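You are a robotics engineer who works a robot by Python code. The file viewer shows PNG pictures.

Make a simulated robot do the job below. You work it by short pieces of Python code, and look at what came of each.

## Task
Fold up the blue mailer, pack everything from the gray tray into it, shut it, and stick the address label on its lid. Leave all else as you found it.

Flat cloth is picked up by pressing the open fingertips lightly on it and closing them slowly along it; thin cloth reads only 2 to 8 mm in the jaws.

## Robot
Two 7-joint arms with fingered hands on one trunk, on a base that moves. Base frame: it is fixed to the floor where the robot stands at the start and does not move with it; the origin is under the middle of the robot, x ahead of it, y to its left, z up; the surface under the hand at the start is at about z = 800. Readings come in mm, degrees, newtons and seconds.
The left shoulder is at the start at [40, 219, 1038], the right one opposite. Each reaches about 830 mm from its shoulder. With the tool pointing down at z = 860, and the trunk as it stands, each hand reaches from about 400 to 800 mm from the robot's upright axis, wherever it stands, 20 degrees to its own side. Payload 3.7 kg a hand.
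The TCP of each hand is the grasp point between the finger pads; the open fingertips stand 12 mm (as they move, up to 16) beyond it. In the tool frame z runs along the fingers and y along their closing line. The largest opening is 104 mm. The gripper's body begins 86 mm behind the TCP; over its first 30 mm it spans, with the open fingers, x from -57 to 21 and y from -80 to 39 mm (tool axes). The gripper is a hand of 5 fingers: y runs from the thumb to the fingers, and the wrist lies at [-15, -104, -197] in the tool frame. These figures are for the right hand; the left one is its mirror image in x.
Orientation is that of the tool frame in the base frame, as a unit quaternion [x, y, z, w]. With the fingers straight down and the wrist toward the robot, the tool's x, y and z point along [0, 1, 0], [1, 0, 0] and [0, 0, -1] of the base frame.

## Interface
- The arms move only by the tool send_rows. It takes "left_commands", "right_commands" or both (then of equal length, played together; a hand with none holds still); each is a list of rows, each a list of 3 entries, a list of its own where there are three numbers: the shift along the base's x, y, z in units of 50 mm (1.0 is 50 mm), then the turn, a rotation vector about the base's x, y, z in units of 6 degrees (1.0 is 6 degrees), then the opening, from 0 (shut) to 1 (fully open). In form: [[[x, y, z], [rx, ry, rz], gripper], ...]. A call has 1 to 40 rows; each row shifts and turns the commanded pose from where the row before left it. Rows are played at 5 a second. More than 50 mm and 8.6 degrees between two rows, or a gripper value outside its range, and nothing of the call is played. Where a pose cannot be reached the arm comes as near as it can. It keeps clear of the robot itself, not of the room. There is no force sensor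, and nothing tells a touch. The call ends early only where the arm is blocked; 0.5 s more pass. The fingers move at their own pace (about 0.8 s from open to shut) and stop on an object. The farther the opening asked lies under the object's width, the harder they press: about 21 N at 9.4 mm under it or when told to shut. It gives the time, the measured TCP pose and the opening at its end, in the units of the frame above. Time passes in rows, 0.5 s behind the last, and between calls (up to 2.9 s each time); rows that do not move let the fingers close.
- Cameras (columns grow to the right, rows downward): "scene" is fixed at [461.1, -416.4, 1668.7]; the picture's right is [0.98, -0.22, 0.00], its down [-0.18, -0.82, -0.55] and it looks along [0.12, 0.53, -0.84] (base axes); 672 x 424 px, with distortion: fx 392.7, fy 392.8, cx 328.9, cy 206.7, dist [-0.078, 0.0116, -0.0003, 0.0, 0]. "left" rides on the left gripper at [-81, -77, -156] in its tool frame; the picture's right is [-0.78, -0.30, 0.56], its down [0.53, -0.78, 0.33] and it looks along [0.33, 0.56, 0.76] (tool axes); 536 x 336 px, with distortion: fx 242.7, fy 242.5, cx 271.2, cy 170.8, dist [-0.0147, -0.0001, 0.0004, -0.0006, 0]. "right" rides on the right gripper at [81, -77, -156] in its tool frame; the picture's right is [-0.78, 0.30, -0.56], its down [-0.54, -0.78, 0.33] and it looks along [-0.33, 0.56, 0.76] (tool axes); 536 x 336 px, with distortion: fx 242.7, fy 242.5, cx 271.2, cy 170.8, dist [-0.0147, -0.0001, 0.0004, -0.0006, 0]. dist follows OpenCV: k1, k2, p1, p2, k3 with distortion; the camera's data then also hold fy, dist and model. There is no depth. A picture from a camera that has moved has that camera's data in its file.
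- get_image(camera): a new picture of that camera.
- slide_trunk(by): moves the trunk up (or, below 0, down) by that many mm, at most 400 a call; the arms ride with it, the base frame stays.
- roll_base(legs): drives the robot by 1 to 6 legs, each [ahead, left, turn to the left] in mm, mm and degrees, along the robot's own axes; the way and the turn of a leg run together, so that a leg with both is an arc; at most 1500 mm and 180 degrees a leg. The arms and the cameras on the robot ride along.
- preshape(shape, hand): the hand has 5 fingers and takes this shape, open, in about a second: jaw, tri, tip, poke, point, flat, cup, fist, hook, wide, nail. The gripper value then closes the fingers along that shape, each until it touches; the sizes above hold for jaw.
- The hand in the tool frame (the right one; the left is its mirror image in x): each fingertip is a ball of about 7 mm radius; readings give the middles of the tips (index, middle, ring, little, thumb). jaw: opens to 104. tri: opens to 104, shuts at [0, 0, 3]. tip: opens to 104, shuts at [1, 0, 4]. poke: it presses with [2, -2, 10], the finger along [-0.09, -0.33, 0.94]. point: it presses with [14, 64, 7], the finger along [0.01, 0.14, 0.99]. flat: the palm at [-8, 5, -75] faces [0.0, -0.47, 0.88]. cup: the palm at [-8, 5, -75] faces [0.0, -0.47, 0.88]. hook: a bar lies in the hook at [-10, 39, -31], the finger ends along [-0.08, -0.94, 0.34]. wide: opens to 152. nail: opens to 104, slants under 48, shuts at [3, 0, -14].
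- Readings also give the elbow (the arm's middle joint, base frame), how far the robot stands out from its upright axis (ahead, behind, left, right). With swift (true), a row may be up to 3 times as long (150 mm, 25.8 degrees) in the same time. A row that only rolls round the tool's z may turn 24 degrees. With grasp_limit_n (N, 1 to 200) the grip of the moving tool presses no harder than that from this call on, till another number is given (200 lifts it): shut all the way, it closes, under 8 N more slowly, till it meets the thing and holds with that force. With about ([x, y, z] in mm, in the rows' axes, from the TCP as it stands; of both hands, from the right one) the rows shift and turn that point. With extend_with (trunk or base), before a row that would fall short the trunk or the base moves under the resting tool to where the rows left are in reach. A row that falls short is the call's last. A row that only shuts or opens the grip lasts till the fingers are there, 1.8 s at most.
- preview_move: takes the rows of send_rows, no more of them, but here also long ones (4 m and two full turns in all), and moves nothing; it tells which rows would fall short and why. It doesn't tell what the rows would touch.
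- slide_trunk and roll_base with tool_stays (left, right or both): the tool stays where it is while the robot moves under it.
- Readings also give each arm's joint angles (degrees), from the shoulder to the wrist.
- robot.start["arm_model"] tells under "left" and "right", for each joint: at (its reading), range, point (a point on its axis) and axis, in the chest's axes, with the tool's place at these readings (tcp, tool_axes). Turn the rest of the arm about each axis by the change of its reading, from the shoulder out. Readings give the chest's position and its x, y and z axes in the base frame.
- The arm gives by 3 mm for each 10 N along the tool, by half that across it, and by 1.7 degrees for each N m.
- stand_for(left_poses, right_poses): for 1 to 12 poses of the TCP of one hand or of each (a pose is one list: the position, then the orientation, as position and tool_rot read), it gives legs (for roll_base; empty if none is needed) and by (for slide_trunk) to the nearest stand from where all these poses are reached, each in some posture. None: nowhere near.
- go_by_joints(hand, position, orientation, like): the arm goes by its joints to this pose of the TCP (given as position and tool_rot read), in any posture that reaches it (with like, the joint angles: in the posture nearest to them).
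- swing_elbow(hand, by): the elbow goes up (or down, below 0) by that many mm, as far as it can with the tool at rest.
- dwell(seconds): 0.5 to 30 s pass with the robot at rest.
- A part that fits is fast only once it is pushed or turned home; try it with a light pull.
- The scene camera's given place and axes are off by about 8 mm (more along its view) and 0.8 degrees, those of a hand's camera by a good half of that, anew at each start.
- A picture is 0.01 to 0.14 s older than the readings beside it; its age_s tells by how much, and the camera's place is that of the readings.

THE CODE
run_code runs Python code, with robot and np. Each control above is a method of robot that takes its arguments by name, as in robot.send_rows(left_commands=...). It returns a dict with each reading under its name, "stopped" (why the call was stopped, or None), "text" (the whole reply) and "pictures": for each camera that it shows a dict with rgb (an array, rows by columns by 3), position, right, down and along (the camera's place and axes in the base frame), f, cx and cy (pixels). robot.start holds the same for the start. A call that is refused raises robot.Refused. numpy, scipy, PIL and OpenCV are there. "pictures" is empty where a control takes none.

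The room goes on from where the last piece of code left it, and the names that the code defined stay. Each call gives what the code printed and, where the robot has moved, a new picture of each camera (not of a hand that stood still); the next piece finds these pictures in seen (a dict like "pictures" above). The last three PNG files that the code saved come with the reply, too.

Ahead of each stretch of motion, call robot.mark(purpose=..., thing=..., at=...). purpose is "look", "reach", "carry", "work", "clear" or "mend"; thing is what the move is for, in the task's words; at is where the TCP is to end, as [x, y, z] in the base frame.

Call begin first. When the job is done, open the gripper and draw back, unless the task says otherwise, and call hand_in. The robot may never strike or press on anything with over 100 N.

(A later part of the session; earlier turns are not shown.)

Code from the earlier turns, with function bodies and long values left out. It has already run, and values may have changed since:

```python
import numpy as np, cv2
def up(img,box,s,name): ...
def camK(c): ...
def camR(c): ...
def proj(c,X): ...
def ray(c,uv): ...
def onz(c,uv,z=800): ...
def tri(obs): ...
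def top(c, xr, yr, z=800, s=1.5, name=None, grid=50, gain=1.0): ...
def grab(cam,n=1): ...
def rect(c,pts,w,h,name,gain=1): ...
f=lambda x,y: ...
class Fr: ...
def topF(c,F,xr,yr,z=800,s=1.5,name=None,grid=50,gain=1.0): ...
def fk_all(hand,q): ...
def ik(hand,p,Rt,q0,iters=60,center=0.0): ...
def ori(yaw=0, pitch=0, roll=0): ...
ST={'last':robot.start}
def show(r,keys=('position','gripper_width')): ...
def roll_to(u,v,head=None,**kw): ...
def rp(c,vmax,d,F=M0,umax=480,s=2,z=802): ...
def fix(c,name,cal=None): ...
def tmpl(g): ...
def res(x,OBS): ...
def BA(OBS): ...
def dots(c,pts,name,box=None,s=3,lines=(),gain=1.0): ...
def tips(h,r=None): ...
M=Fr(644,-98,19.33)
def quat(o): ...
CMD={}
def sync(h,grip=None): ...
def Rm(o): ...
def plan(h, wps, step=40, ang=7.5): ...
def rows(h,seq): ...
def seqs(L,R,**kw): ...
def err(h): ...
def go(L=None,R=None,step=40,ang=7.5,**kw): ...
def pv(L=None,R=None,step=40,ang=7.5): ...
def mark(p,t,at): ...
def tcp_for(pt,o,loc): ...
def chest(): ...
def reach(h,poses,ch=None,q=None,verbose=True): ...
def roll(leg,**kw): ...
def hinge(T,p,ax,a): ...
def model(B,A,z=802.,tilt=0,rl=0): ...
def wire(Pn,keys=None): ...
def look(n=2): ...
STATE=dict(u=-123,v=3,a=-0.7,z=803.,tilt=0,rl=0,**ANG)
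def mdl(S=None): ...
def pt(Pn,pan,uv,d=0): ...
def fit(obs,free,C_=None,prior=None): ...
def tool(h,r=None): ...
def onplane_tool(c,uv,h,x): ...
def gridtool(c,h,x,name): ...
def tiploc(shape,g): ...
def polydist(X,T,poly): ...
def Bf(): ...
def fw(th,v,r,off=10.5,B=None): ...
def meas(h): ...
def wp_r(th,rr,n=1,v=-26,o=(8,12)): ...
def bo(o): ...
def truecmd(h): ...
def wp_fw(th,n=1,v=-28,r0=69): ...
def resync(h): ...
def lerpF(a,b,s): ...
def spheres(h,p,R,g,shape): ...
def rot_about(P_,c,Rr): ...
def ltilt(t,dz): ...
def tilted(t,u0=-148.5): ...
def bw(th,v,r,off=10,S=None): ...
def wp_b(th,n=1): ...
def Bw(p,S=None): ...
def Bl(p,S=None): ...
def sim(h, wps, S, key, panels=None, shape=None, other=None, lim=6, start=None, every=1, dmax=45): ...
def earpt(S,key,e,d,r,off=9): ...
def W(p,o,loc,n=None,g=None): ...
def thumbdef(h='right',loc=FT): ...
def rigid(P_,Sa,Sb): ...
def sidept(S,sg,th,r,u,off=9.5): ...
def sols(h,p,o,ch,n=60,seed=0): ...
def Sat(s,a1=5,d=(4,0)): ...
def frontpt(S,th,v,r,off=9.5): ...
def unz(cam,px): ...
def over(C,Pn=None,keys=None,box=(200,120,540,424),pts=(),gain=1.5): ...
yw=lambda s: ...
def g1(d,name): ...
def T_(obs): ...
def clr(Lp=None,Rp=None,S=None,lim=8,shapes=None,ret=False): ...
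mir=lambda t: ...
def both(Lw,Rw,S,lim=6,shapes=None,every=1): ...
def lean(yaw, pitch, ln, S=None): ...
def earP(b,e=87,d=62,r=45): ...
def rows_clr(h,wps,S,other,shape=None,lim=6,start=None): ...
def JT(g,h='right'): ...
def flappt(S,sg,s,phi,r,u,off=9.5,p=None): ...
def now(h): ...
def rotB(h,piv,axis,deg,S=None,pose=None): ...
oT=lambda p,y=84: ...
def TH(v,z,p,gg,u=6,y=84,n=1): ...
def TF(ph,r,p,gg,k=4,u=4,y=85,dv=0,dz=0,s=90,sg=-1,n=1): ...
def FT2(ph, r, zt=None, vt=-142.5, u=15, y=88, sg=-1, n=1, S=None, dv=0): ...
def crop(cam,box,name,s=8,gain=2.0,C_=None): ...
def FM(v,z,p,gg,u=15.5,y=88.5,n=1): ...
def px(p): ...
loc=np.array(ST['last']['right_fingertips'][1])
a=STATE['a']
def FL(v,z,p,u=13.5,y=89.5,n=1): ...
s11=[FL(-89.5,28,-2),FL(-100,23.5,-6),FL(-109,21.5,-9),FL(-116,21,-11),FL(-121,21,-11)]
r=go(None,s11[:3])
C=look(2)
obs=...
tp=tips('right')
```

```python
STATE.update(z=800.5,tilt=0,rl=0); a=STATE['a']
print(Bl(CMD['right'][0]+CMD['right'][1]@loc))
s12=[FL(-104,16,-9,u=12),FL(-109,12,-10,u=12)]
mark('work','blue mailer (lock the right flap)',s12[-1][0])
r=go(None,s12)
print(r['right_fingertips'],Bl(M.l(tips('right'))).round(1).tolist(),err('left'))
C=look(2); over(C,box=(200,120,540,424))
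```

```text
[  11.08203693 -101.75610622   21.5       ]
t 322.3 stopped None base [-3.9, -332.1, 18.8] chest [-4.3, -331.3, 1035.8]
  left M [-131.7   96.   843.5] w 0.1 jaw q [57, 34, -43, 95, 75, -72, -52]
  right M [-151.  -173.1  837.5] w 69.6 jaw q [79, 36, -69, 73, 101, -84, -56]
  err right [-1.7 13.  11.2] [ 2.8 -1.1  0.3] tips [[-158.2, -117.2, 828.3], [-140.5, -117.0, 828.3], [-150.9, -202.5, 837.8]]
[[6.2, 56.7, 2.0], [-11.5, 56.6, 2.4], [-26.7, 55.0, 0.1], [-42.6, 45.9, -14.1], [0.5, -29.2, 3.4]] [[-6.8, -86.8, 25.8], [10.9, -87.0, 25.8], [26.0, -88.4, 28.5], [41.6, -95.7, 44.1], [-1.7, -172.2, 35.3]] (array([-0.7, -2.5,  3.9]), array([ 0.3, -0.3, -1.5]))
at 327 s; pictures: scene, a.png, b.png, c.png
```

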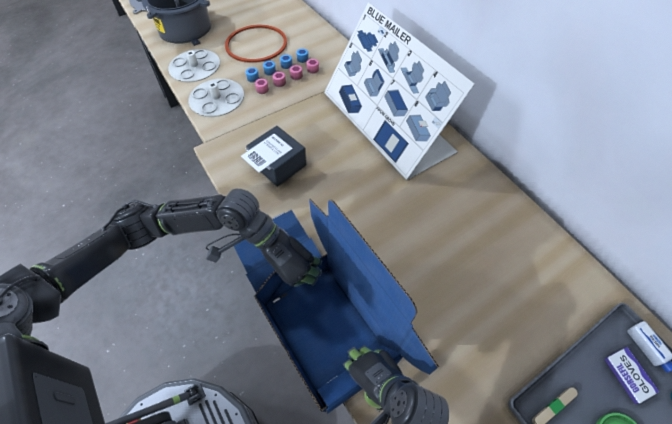

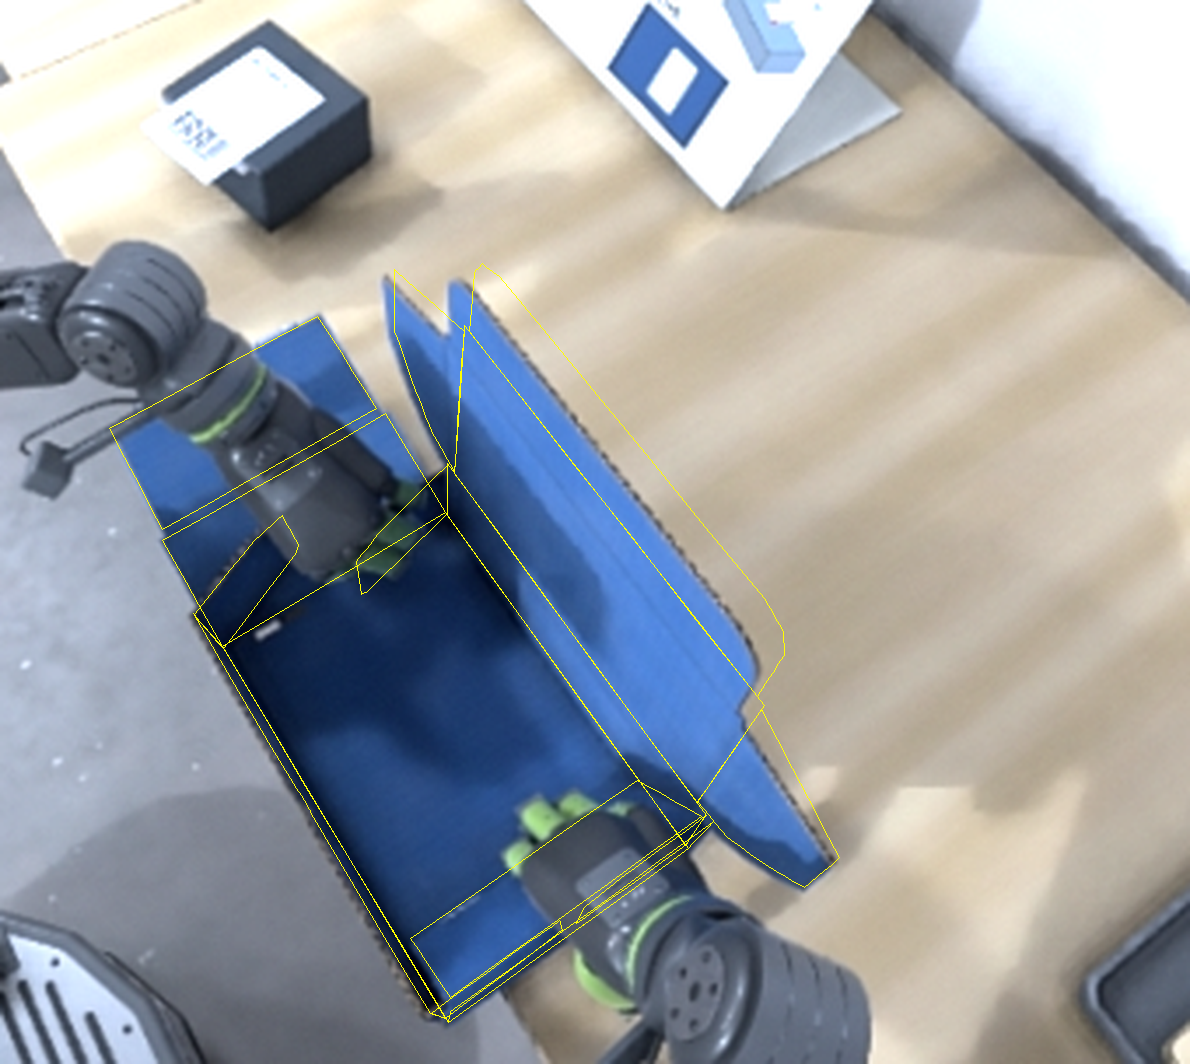

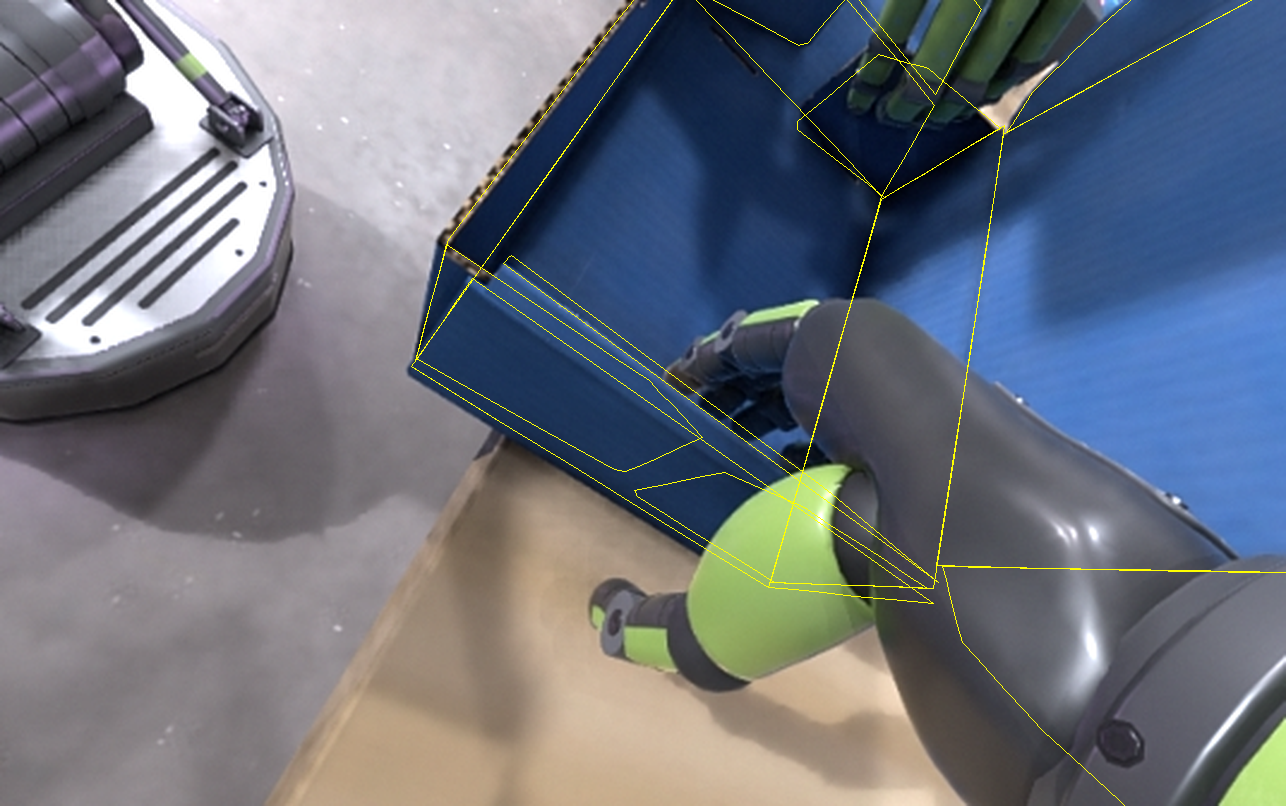

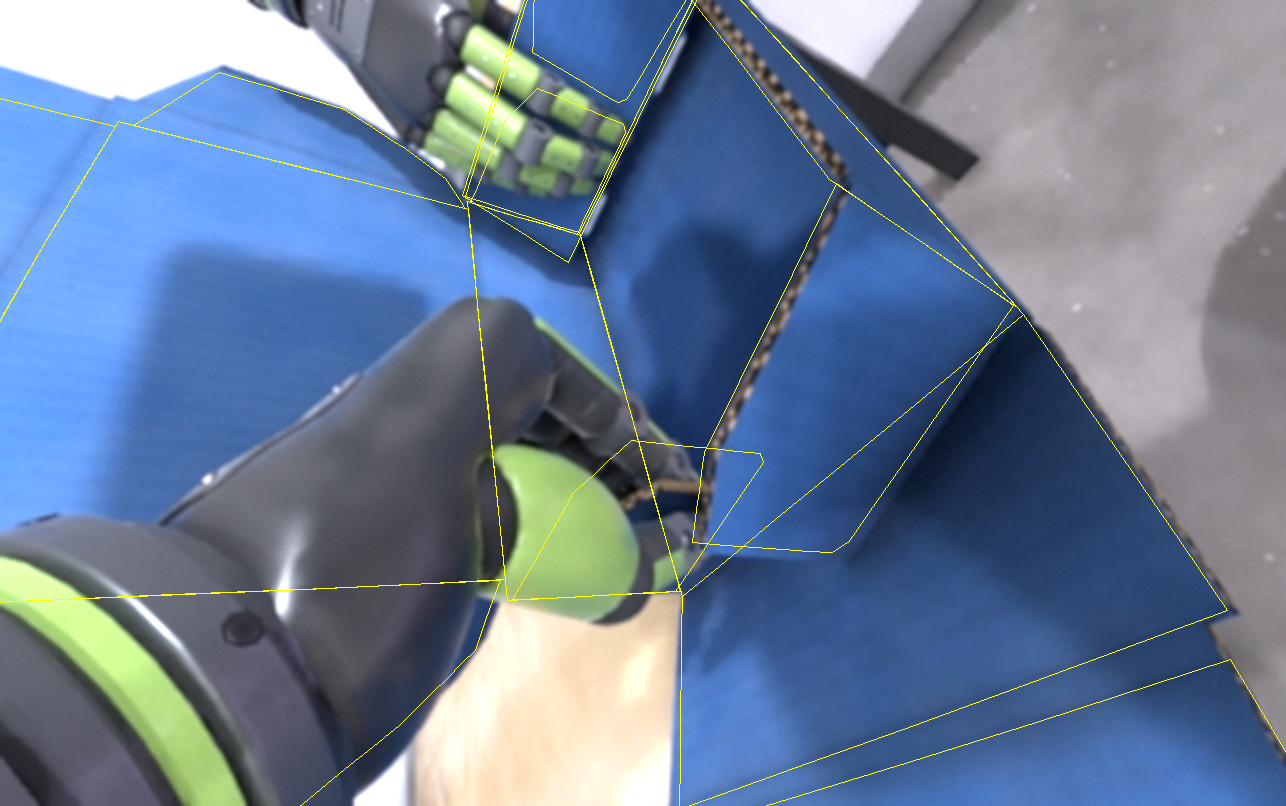

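```python
STATE.update(iR=149,eBL=85,b=91); a=STATE['a']
pL,RL,_=meas('left'); print(Bl(pL).round(1))
RL=CMD['left'][1]
e0=Bl(earpt(STATE,'eFL',68.3,54,45,0)); print('front ear point',e0.round(1))
Lw=[(Bw([25,126,43]),None,0.0,1),(Bw([22,134,45]),None,0.45,2),(Bw([-5,147,47]),None,0.45,1),(Bw([e0[0],e0[1],48]),None,0.45,2)]
Rw=[FL(-102,13,-9,u=12)]
rows_clr('left',Lw,STATE,meas('right'),lim=12)
pv(Lw,Rw)
```

```text
[ 24.9 125.7  41. ]
front ear point [-40.7 149.   48.4]
0 l:eBL index8,middle6,ring5,little5,thumbP-4,thumb-8
1 l:eBL little12,thumbP10,thumb5
2 
3 l:eBL middle11,ring10,little11
4 l:eFL thumb11 | l:eBL ring11
5 
6 every row is in reach
left fingertips at the last pose, as now bent (base frame): [[417.0, -56.0, 844.0], [429.0, -52.0, 854.0], [443.0, -46.0, 863.0], [450.0, -42.0, 879.0], [414.0, -44.0, 845.0]]
right fingertips at the last pose, as now bent (base frame): [[537.0, -267.0, 815.0], [554.0, -260.0, 814.0], [568.0, -255.0, 817.0], [586.0, -258.0, 833.0], [572.0, -344.0, 827.0]]
at 330 s; pictures: scene
```

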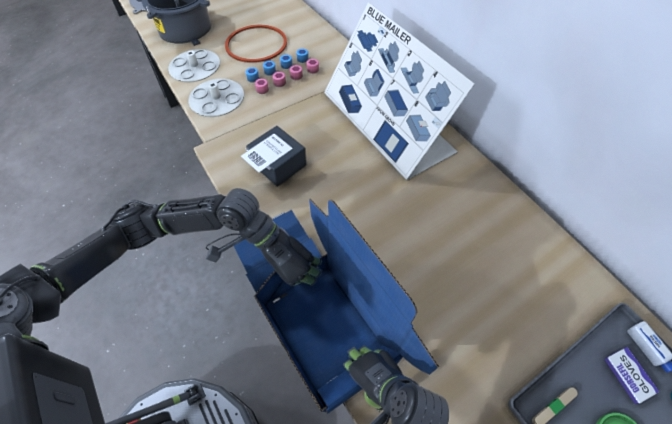

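```python
mark('reach','blue mailer (left front ear)',Lw[-1][0])
r=go(Lw[:2],Rw)
print(r['right_fingertips'],Bl(M.l(tips('right'))).round(1).tolist())
C=look(2); over(C,box=(200,120,540,424))
```

```text
t 331.8 stopped None base [-3.8, -332.2, 18.8] chest [-1.8, -332.5, 1033.8]
  left M [-133.8  101.6  846.4] w 47.9 jaw q [57, 35, -42, 96, 76, -72, -50]
  right M [-151.  -179.2  824.5] w 63.4 jaw q [79, 36, -70, 73, 100, -84, -56]
  err left [ 1.  -2.6 -1.1] [ 0.   0.1 -0.4] tips [[-135.6, 71.3, 841.6], [-121.3, 75.7, 849.9], [-135.4, 136.3, 842.2]]
  err right [-1.5  0.1 -2. ] [0.3 0.1 0.1] tips [[-158.6, -138.2, 812.9], [-141.1, -135.3, 814.4], [-151.0, -206.8, 825.3]]
[[6.8, 42.4, 5.2], [-10.7, 44.7, 3.3], [-27.2, 51.5, -0.1], [-43.7, 43.3, -13.1], [0.5, -27.4, 3.4]] [[-7.8, -107.8, 10.4], [9.7, -105.4, 11.9], [26.3, -98.2, 14.3], [42.8, -104.5, 28.3], [-2.0, -176.6, 22.8]]
at 332 s; pictures: scene, right, left, a.png, b.png, c.png
```

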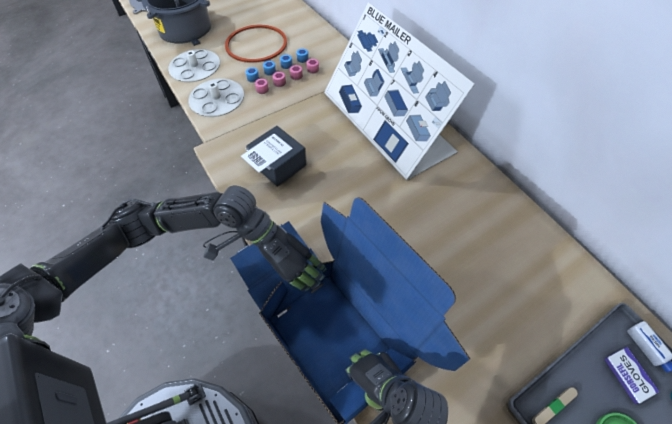

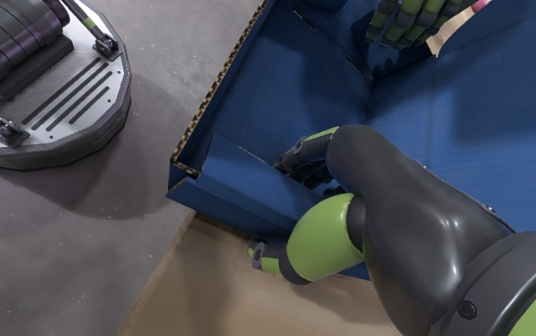

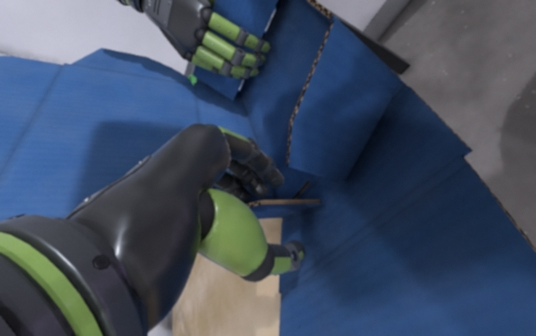

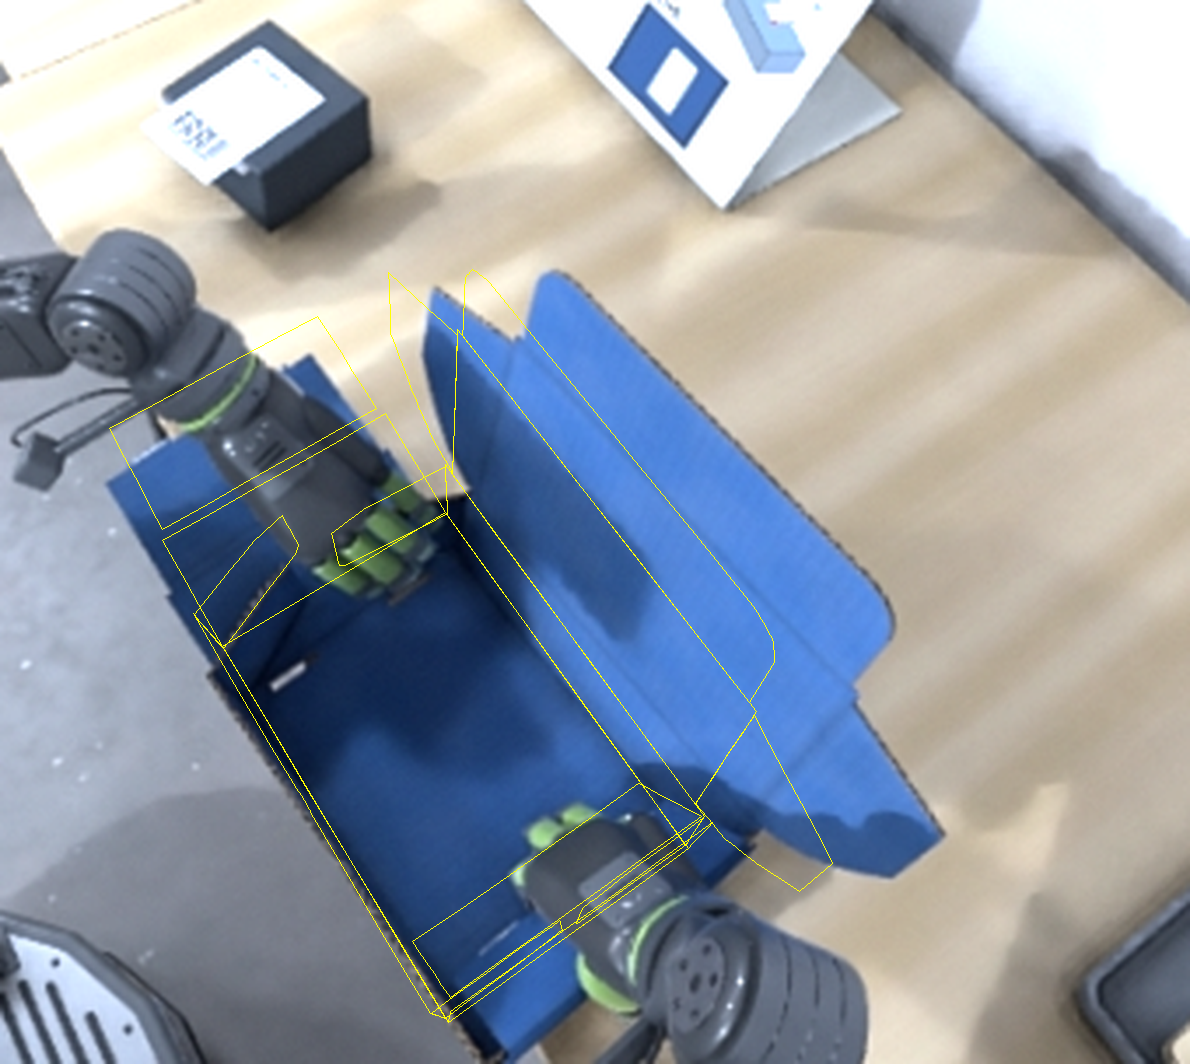

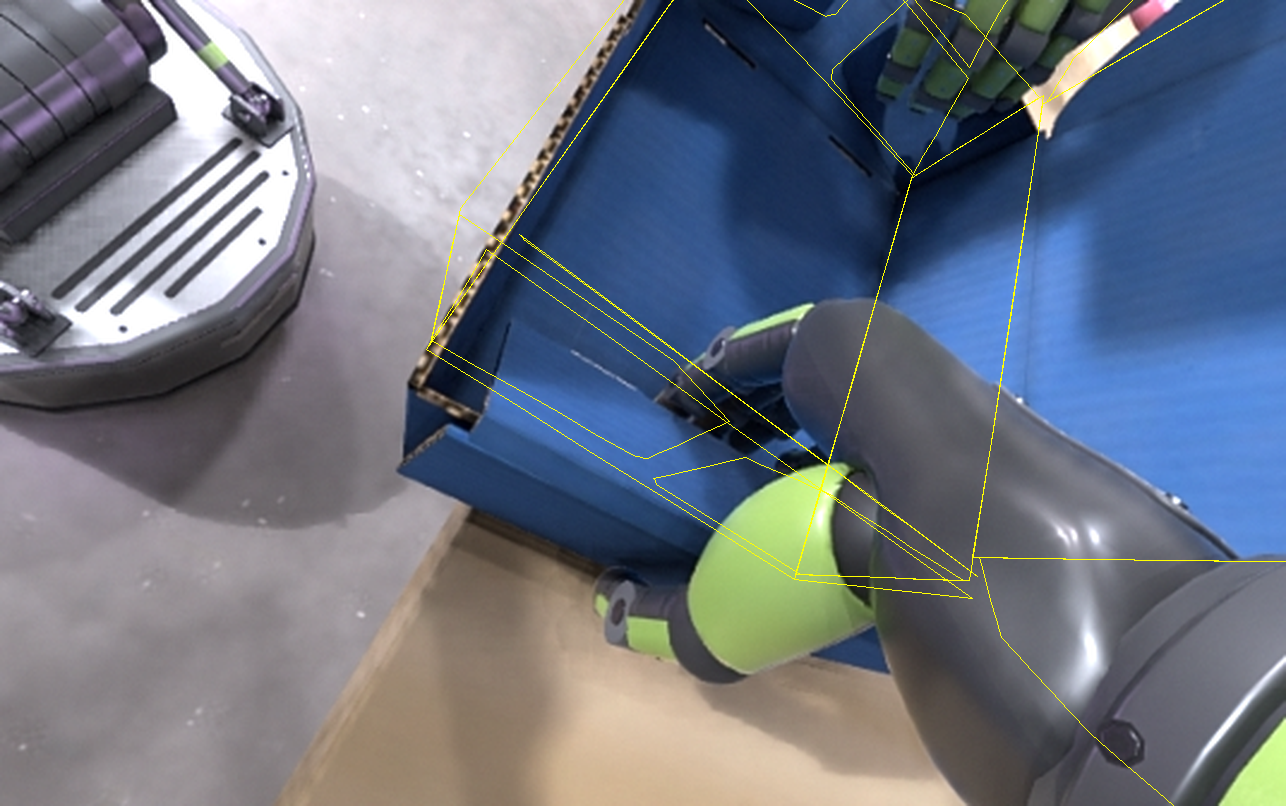

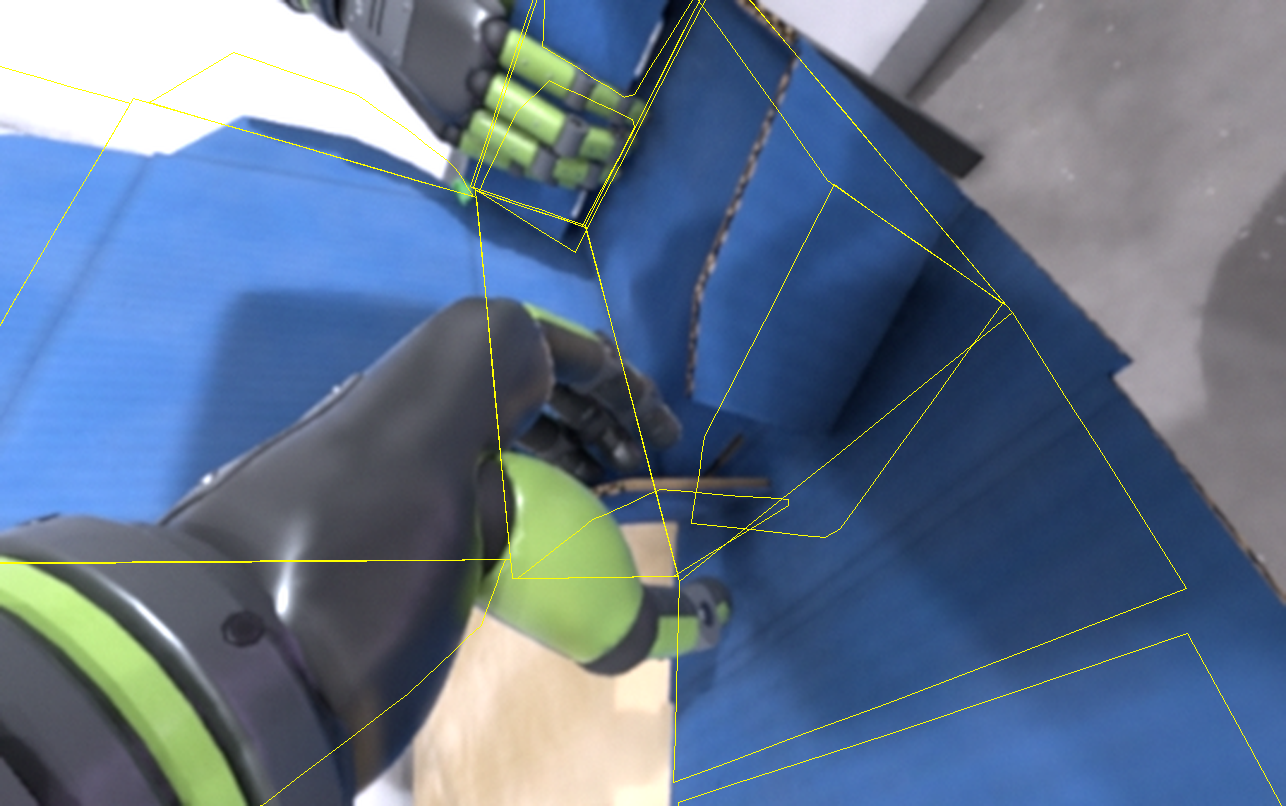

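```python
STATE.update(v=-62,a=5,b=81,f=81,iR=130,pR=55,sR=86,eBL=75)
obs=[('right','iR',(-80,-292.7),(511,320)),('right','f',(-163,-129),(409,383)),('right','base',(-85.5,-131.5),(399,469)),('right','sR',(-85.5,-210),(447,426)),('right','sR',((-85.5,-131.5),(85.5,-131.5)),(590,563)),
('right','b',(163,129),(1048,135)),('right','base',(85.5,131.5),(902,195)),('right','base',(-45.3,125.6),(729,43)),('right','base',(45.3,125.6),(850,155)),
('left','f',(-163,129),(800,37)),('left','eFL',(-146,210),(690,397)),('left','base',(85.5,131.5),(677,522)),('left','base',(-85.5,131.5),(975,200)),('left','sL',(-85.5,210),(1133,360)),
('left','iR',(80,-292.7),(562,240)),('left','dR',(300,-189.6),(244,117)),('left','eBL',(92,210),(770,484)),
('scene','dL',(300,189.6),(435,287)),('scene','dR',(300,-189.6),(945,834)),('scene','dR',(324,-121),(857,703)),('scene','f',(-163,129),(208,675)),
('scene','iL',(80,292.7),(310,355)),('scene','iL',(-80,292.7),(107,485)),('scene','sR',(85.5,-210),(752,848))]
fit(obs,['u','v','a','z','tilt','f','b','eFL','eBL','sR','iR','sL','iL','lid'])
print(Bl(M.l(tips('right'))).round(1).tolist()); print(Bl(M.l(tips('left'))).round(1).tolist())
over(C,box=(200,130,540,424))
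```

```text
{'u': -151.2, 'v': -60.1, 'a': 6.3, 'z': 799.2, 'tilt': 0.4, 'f': 82.4, 'b': 80.4, 'eFL': 66.2, 'eBL': 65.8, 'sR': 88.8, 'iR': 143.0, 'sL': 18.3, 'iL': 12.8, 'lid': 0.2} res [3.1 1.7 0.7 0.3 4.4 4.1 4.3 2.9 2.1 1.8 1.6 1.1 3.1 1.  1.7 0.8 2.6 0.3
 0.9 2.6 0.8 0.7 1.1 1.5]
[[-15.9, -76.8, 10.4], [1.8, -75.9, 11.9], [18.9, -70.2, 14.3], [34.8, -77.8, 28.3], [-15.9, -145.8, 22.8]]
[[29.8, 129.0, 39.1], [44.5, 131.8, 47.4], [58.5, 125.0, 58.0], [64.6, 120.6, 76.3], [37.1, 193.5, 39.7]]
at 332 s; pictures: a.png, b.png, c.png
```

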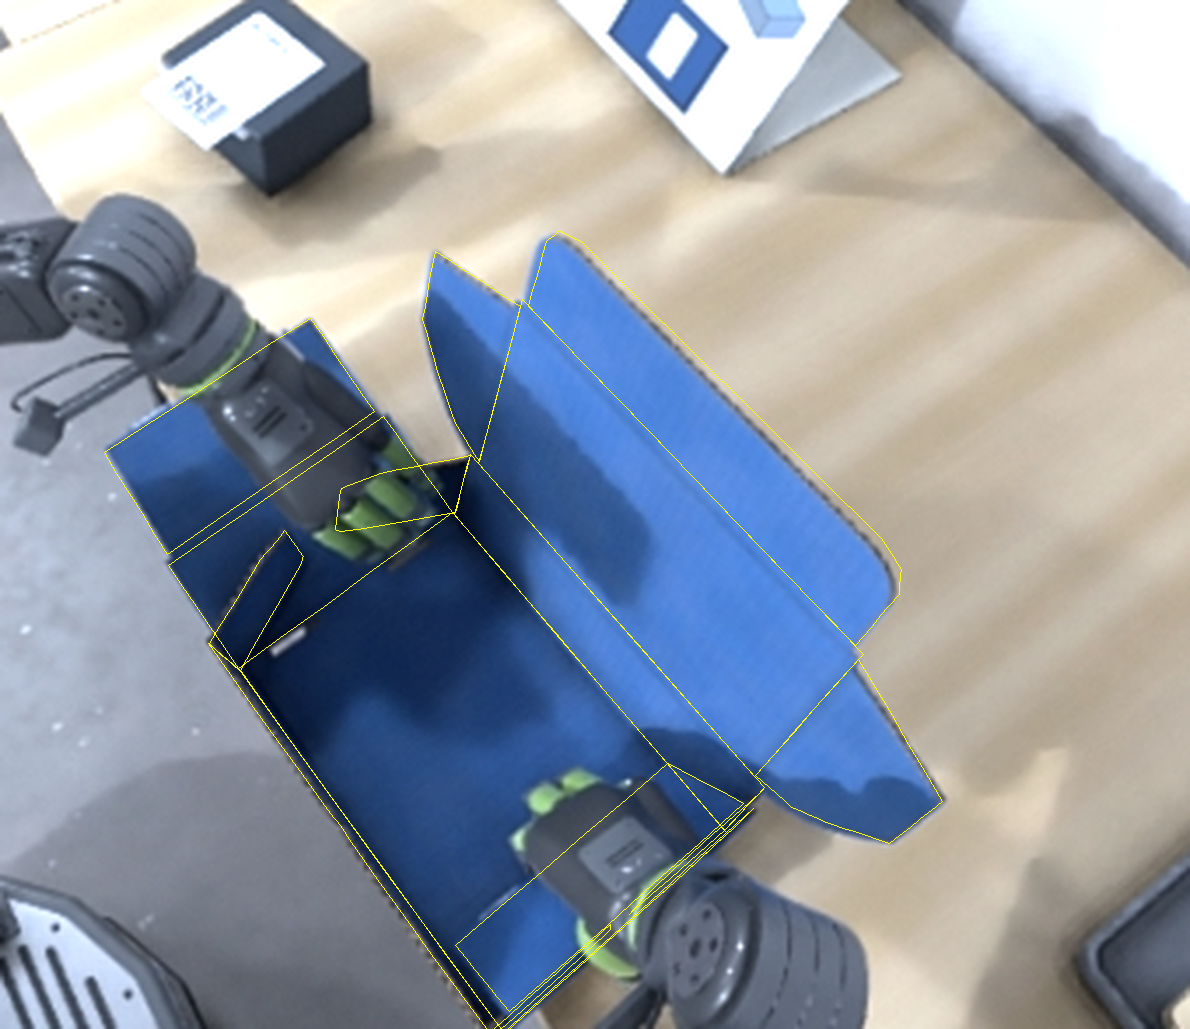

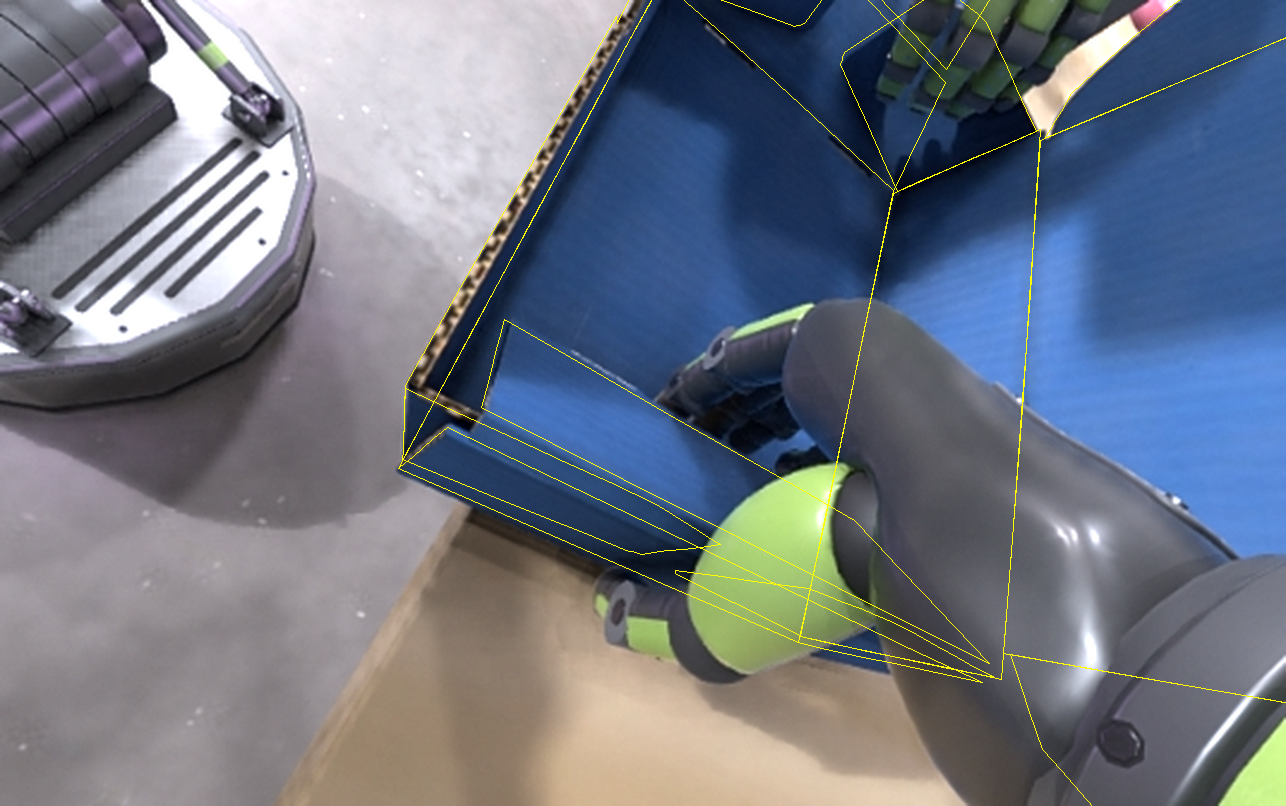

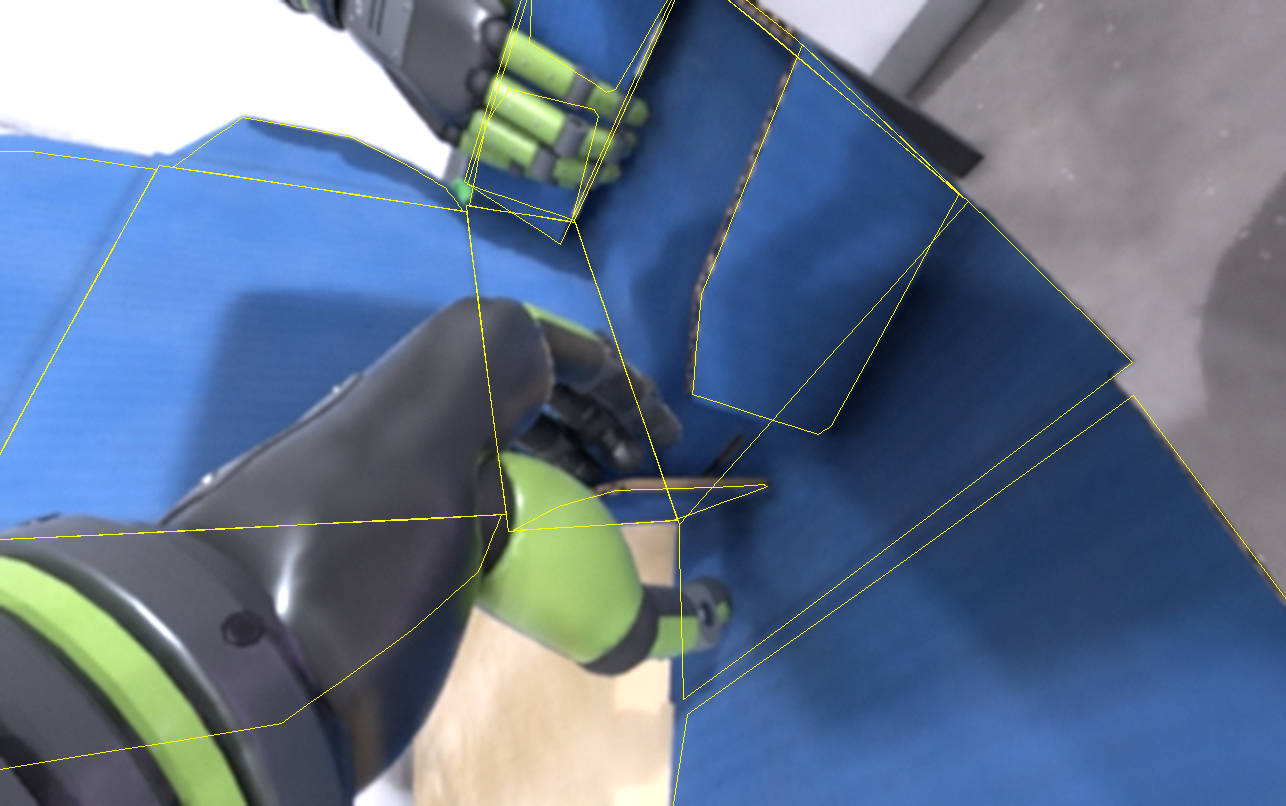

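```python
STATE.update(z=800.5,tilt=0,rl=0)
print(STATE)
C=look(3)
over(C)
import inspect
```

```text
{'u': -151.16680234046427, 'v': -60.135376920978544, 'a': 6.269483675490992, 'z': 800.5, 'tilt': 0, 'rl': 0, 'f': 82.43994731485186, 'b': 80.37695217114882, 'lid': 0.1686652878032813, 'tuck': 0, 'dL': 0.3635919751854254, 'dR': 4.038384969827384, 'eFL': 66.21789590080381, 'eFR': 90.60000729853947, 'eBL': 65.80045181551344, 'eBR': 90, 'sL': 18.30017100332978, 'sR': 88.78043815620455, 'iL': 12.805642563900356, 'iR': 143.02026190625187, 'pR': 55}
at 332 s; pictures: a.png, b.png, c.png
```

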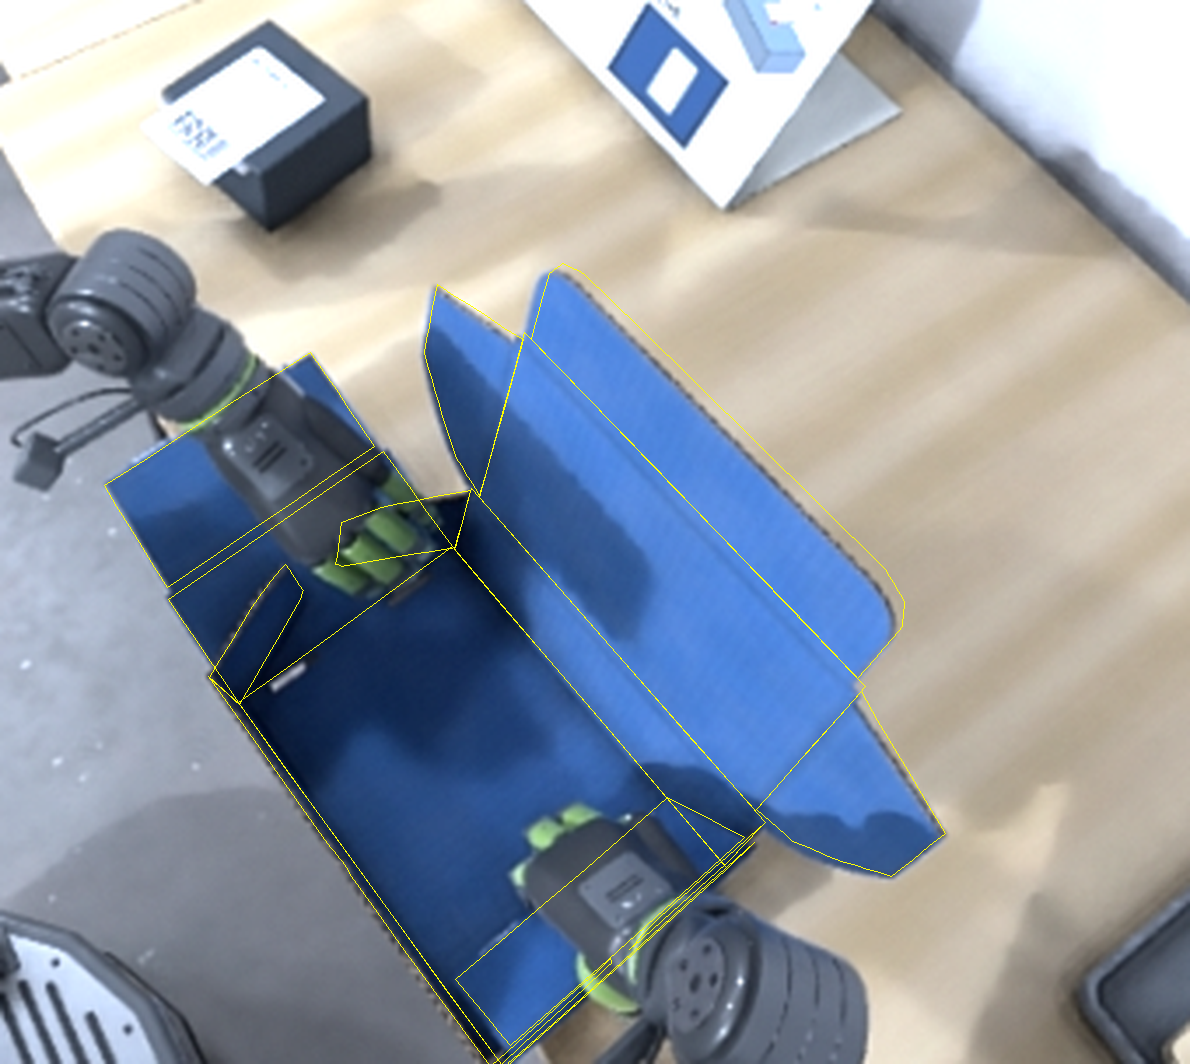

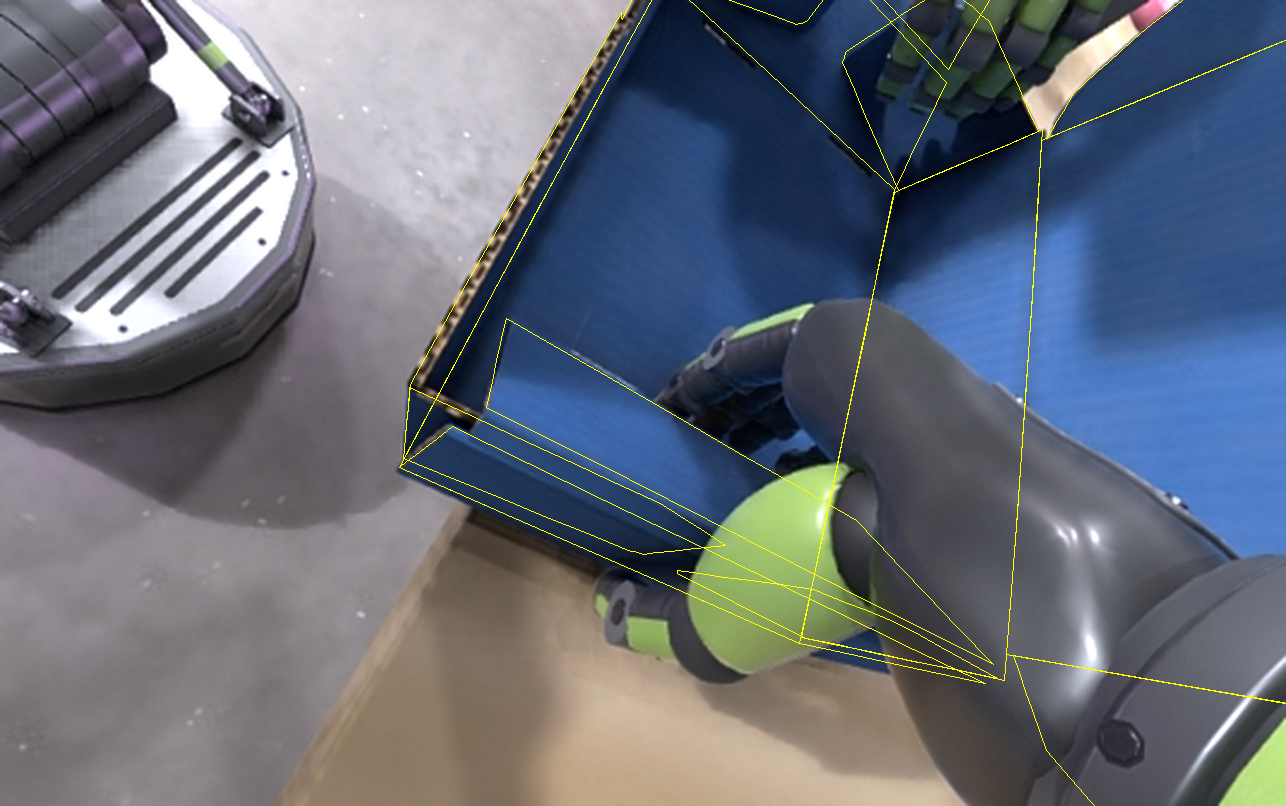

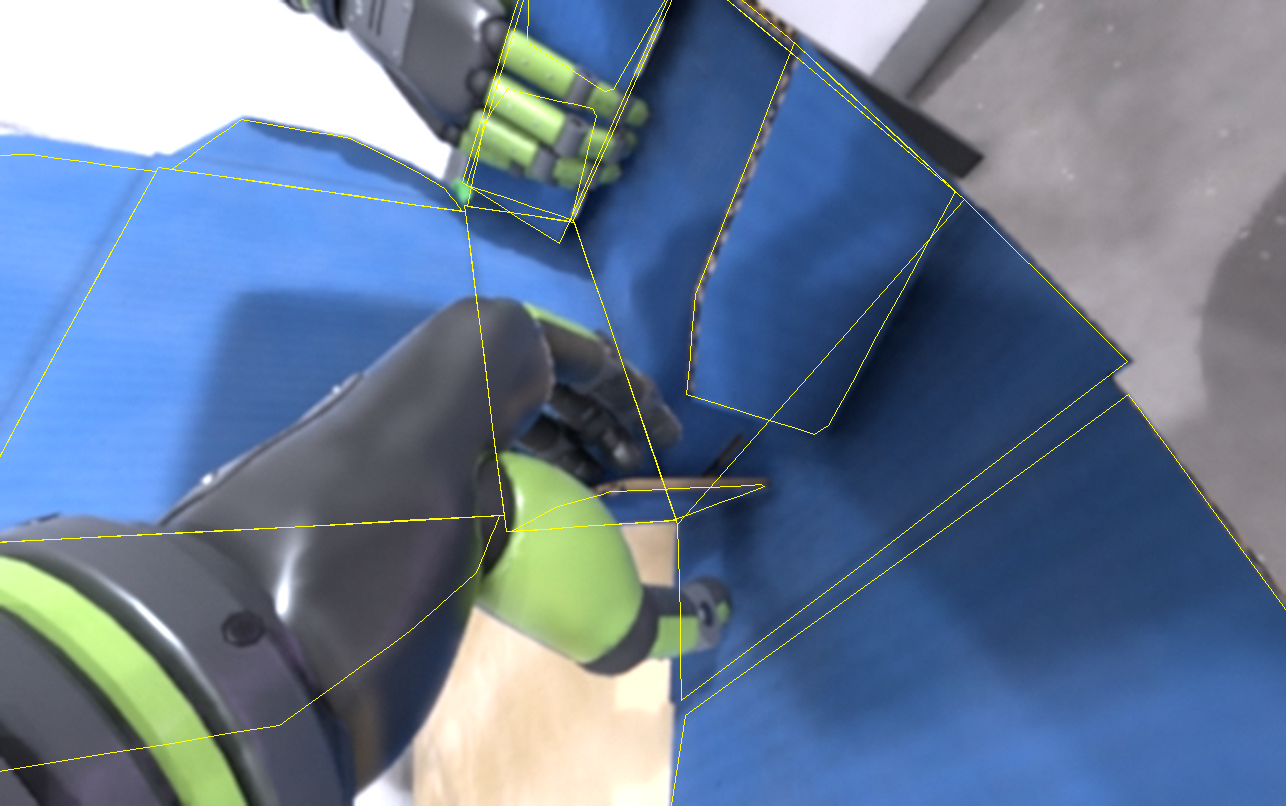

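```python
def FLT(u,v,z,pitch=22,roll=0,yaw=-90,a=48,n=None,S=None):
    S=S or STATE
    loc=np.array([6.75,5,-75])+a*np.array([0,.88,.47])+5*np.array([0,-.47,.88])
    return W(Bw([u,v,z],S),ori(S['a']+yaw,pitch,roll),loc,n,1.0)
print(Bl(earpt(STATE,'eFL',66,57,71.5,0),STATE).round(1),Bl(earpt(STATE,'eBL',66,57,71.5,0),STATE).round(1))
for z in (100,90,85,80,75):
    for roll in (0,4,-4):
        p=FLT(0,151,z,22,roll); print(z,roll,end=' '); clr(p,None,STATE,10,{'left':'flat'})
p=FLT(0,151,85); A,n=spheres('left',p[0],p[1],1,'flat')
for k in dict.fromkeys(n): print(k,Bl(A[n==k][0,:3],STATE).round(),Bl(A[n==k][-1,:3],STATE).round())
up=(CMD['left'][0]+[0,5,52],FLT(0,151,85)[1],0.6)
rows_clr('left',[up],STATE,None)
print(Bl(up[0],STATE),Bl(FLT(0,151,85)[0],STATE))
reach('left',[up[:2],FLT(0,151,100)[:2],FLT(0,151,85)[:2],FLT(0,168,68)[:2]])
```

```text
[-43.3 152.2  75.7] [ 46.1 152.2  77.2]
100 0 LR 138 middle/middleP
100 4 LR 138 middle/middleP
100 -4 LR 138 middle/middleP
90 0 LR 138 middle/middleP | l:eFL thumb9
90 4 LR 138 middle/middleP | l:eFL thumb6
90 -4 LR 138 middle/middleP
85 0 LR 138 middle/middleP | l:eFL thumb4
85 4 LR 138 middle/middleP | l:eFL thumb1
85 -4 LR 138 middle/middleP | l:eFL thumb7
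80 0 LR 139 middle/middleP | l:eFL thumb-1
80 4 LR 139 middle/middleP | l:eFL thumb-4
80 -4 LR 139 middle/middleP | l:eFL thumb2
75 0 LR 140 middle/middleP | l:eFL thumb-6
75 4 LR 140 middle/middleP | l:eFL thumb-9
75 -4 LR 140 middle/middleP | l:eFL thumb-3
indexP [-13. 174. 107.] [-16. 129.  98.]
index [-16. 129.  98.] [-19.  94.  83.]
middleP [  6. 170. 112.] [  5. 123. 110.]
middle [  5. 123. 110.] [ 4. 83. 82.]
ringP [ 23. 172. 111.] [ 25. 128. 111.]
ring [ 25. 128. 111.] [26. 94. 82.]
littleP [ 39. 180. 110.] [ 44. 145. 112.]
little [ 44. 145. 112.] [ 48. 118.  85.]
thenar [-19. 235.  94.] [-40. 196.  86.]
thumb [-40. 196.  86.] [-47. 139.  89.]
palm [-12. 183. 109.] [ 22. 262. 120.]
wrist [  8. 288. 132.] [  8. 345. 167.]
cam [-88. 304. 139.] [-88. 304. 139.]
0 
1 
2 
3 
4 
[ 34.75808183 166.57615845  97.        ] [ -6.75       174.62518248  23.64199765]
left [-135, 109, 900]  [63, 32, -37, 73, 103, -82, -53] ok 0 0 elb [-393, 367, 925] wr [-139, 281, 1043]
left [-177, 113, 841]  [51, 38, -36, 86, 104, -76, -53] ok 0 0 elb [-434, 394, 887] wr [-181, 284, 985]
left [-177, 113, 826]  [50, 38, -36, 85, 103, -75, -55] ok 0 0 elb [-438, 394, 880] wr [-181, 284, 970]
left [-179, 130, 809]  [47, 39, -35, 84, 104, -75, -58] ok 0 0 elb [-448, 400, 875] wr [-183, 301, 953]
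at 332 s; pictures: none, as the robot has not moved
```

```python
p=FLT(0,151,100)
mark('reach','blue mailer: both left ears',p[0])
up=(Bw([25,166,97],STATE),p[1],0.55)
go([up],None,grasp_limit_n=200)
r=robot.preshape(shape='flat',hand='left'); show(r); CMD['left'][2]=1.0
go([p],None)
print(ST['last']['left_fingertips'])
C=look(3); over(C)
```

```text
t 334.7 stopped None base [-3.9, -332.2, 18.8] chest [-1.8, -332.2, 1033.9]
  left M [-142.5  105.   897.2] w 55.6 jaw q [61, 31, -33, 77, 101, -83, -51]
  right M [-151.2 -178.6  824.5] w 40.6 jaw q [79, 35, -70, 73, 100, -85, -56]
  err left [ 2.  -2.6 -2.3] [ 0.  -0.  -0.2] tips [[-145.1, 70.2, 906.7], [-128.3, 72.4, 906.7], [-146.0, 137.0, 881.0]]
t 335.6 stopped None base [-3.9, -332.2, 18.8] chest [-1.8, -332.3, 1033.9]
  left M [-142.4  104.9  897.1] w 95.9 flat q [61, 31, -33, 77, 101, -83, -51]
  right M [-151.1 -178.8  824.5] w 39.6 jaw q [79, 35, -70, 73, 100, -85, -56]
t 336.6 stopped None base [-3.9, -332.2, 18.8] chest [-0.9, -331.7, 1037.7]
  left M [-175.8  111.6  836.6] w 0.1 flat q [49, 36, -33, 86, 101, -78, -53]
  right M [-150.8 -178.2  824.9] w 39.6 jaw q [79, 35, -70, 73, 100, -85, -56]
  err left [ 1.2 -1.1 -4.5] [-0.  -0.1 -0. ] tips [[-179.7, 30.6, 895.5], [-155.4, 22.2, 893.8], [-212.0, 73.0, 901.7]]
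[[-12.6, 96.3, -24.6], [10.6, 105.9, -18.9], [31.8, 98.0, -24.1], [55.1, 75.4, -36.4], [-40.1, 56.3, -47.5]]
at 337 s; pictures: scene, right, left, a.png, b.png, c.png
```

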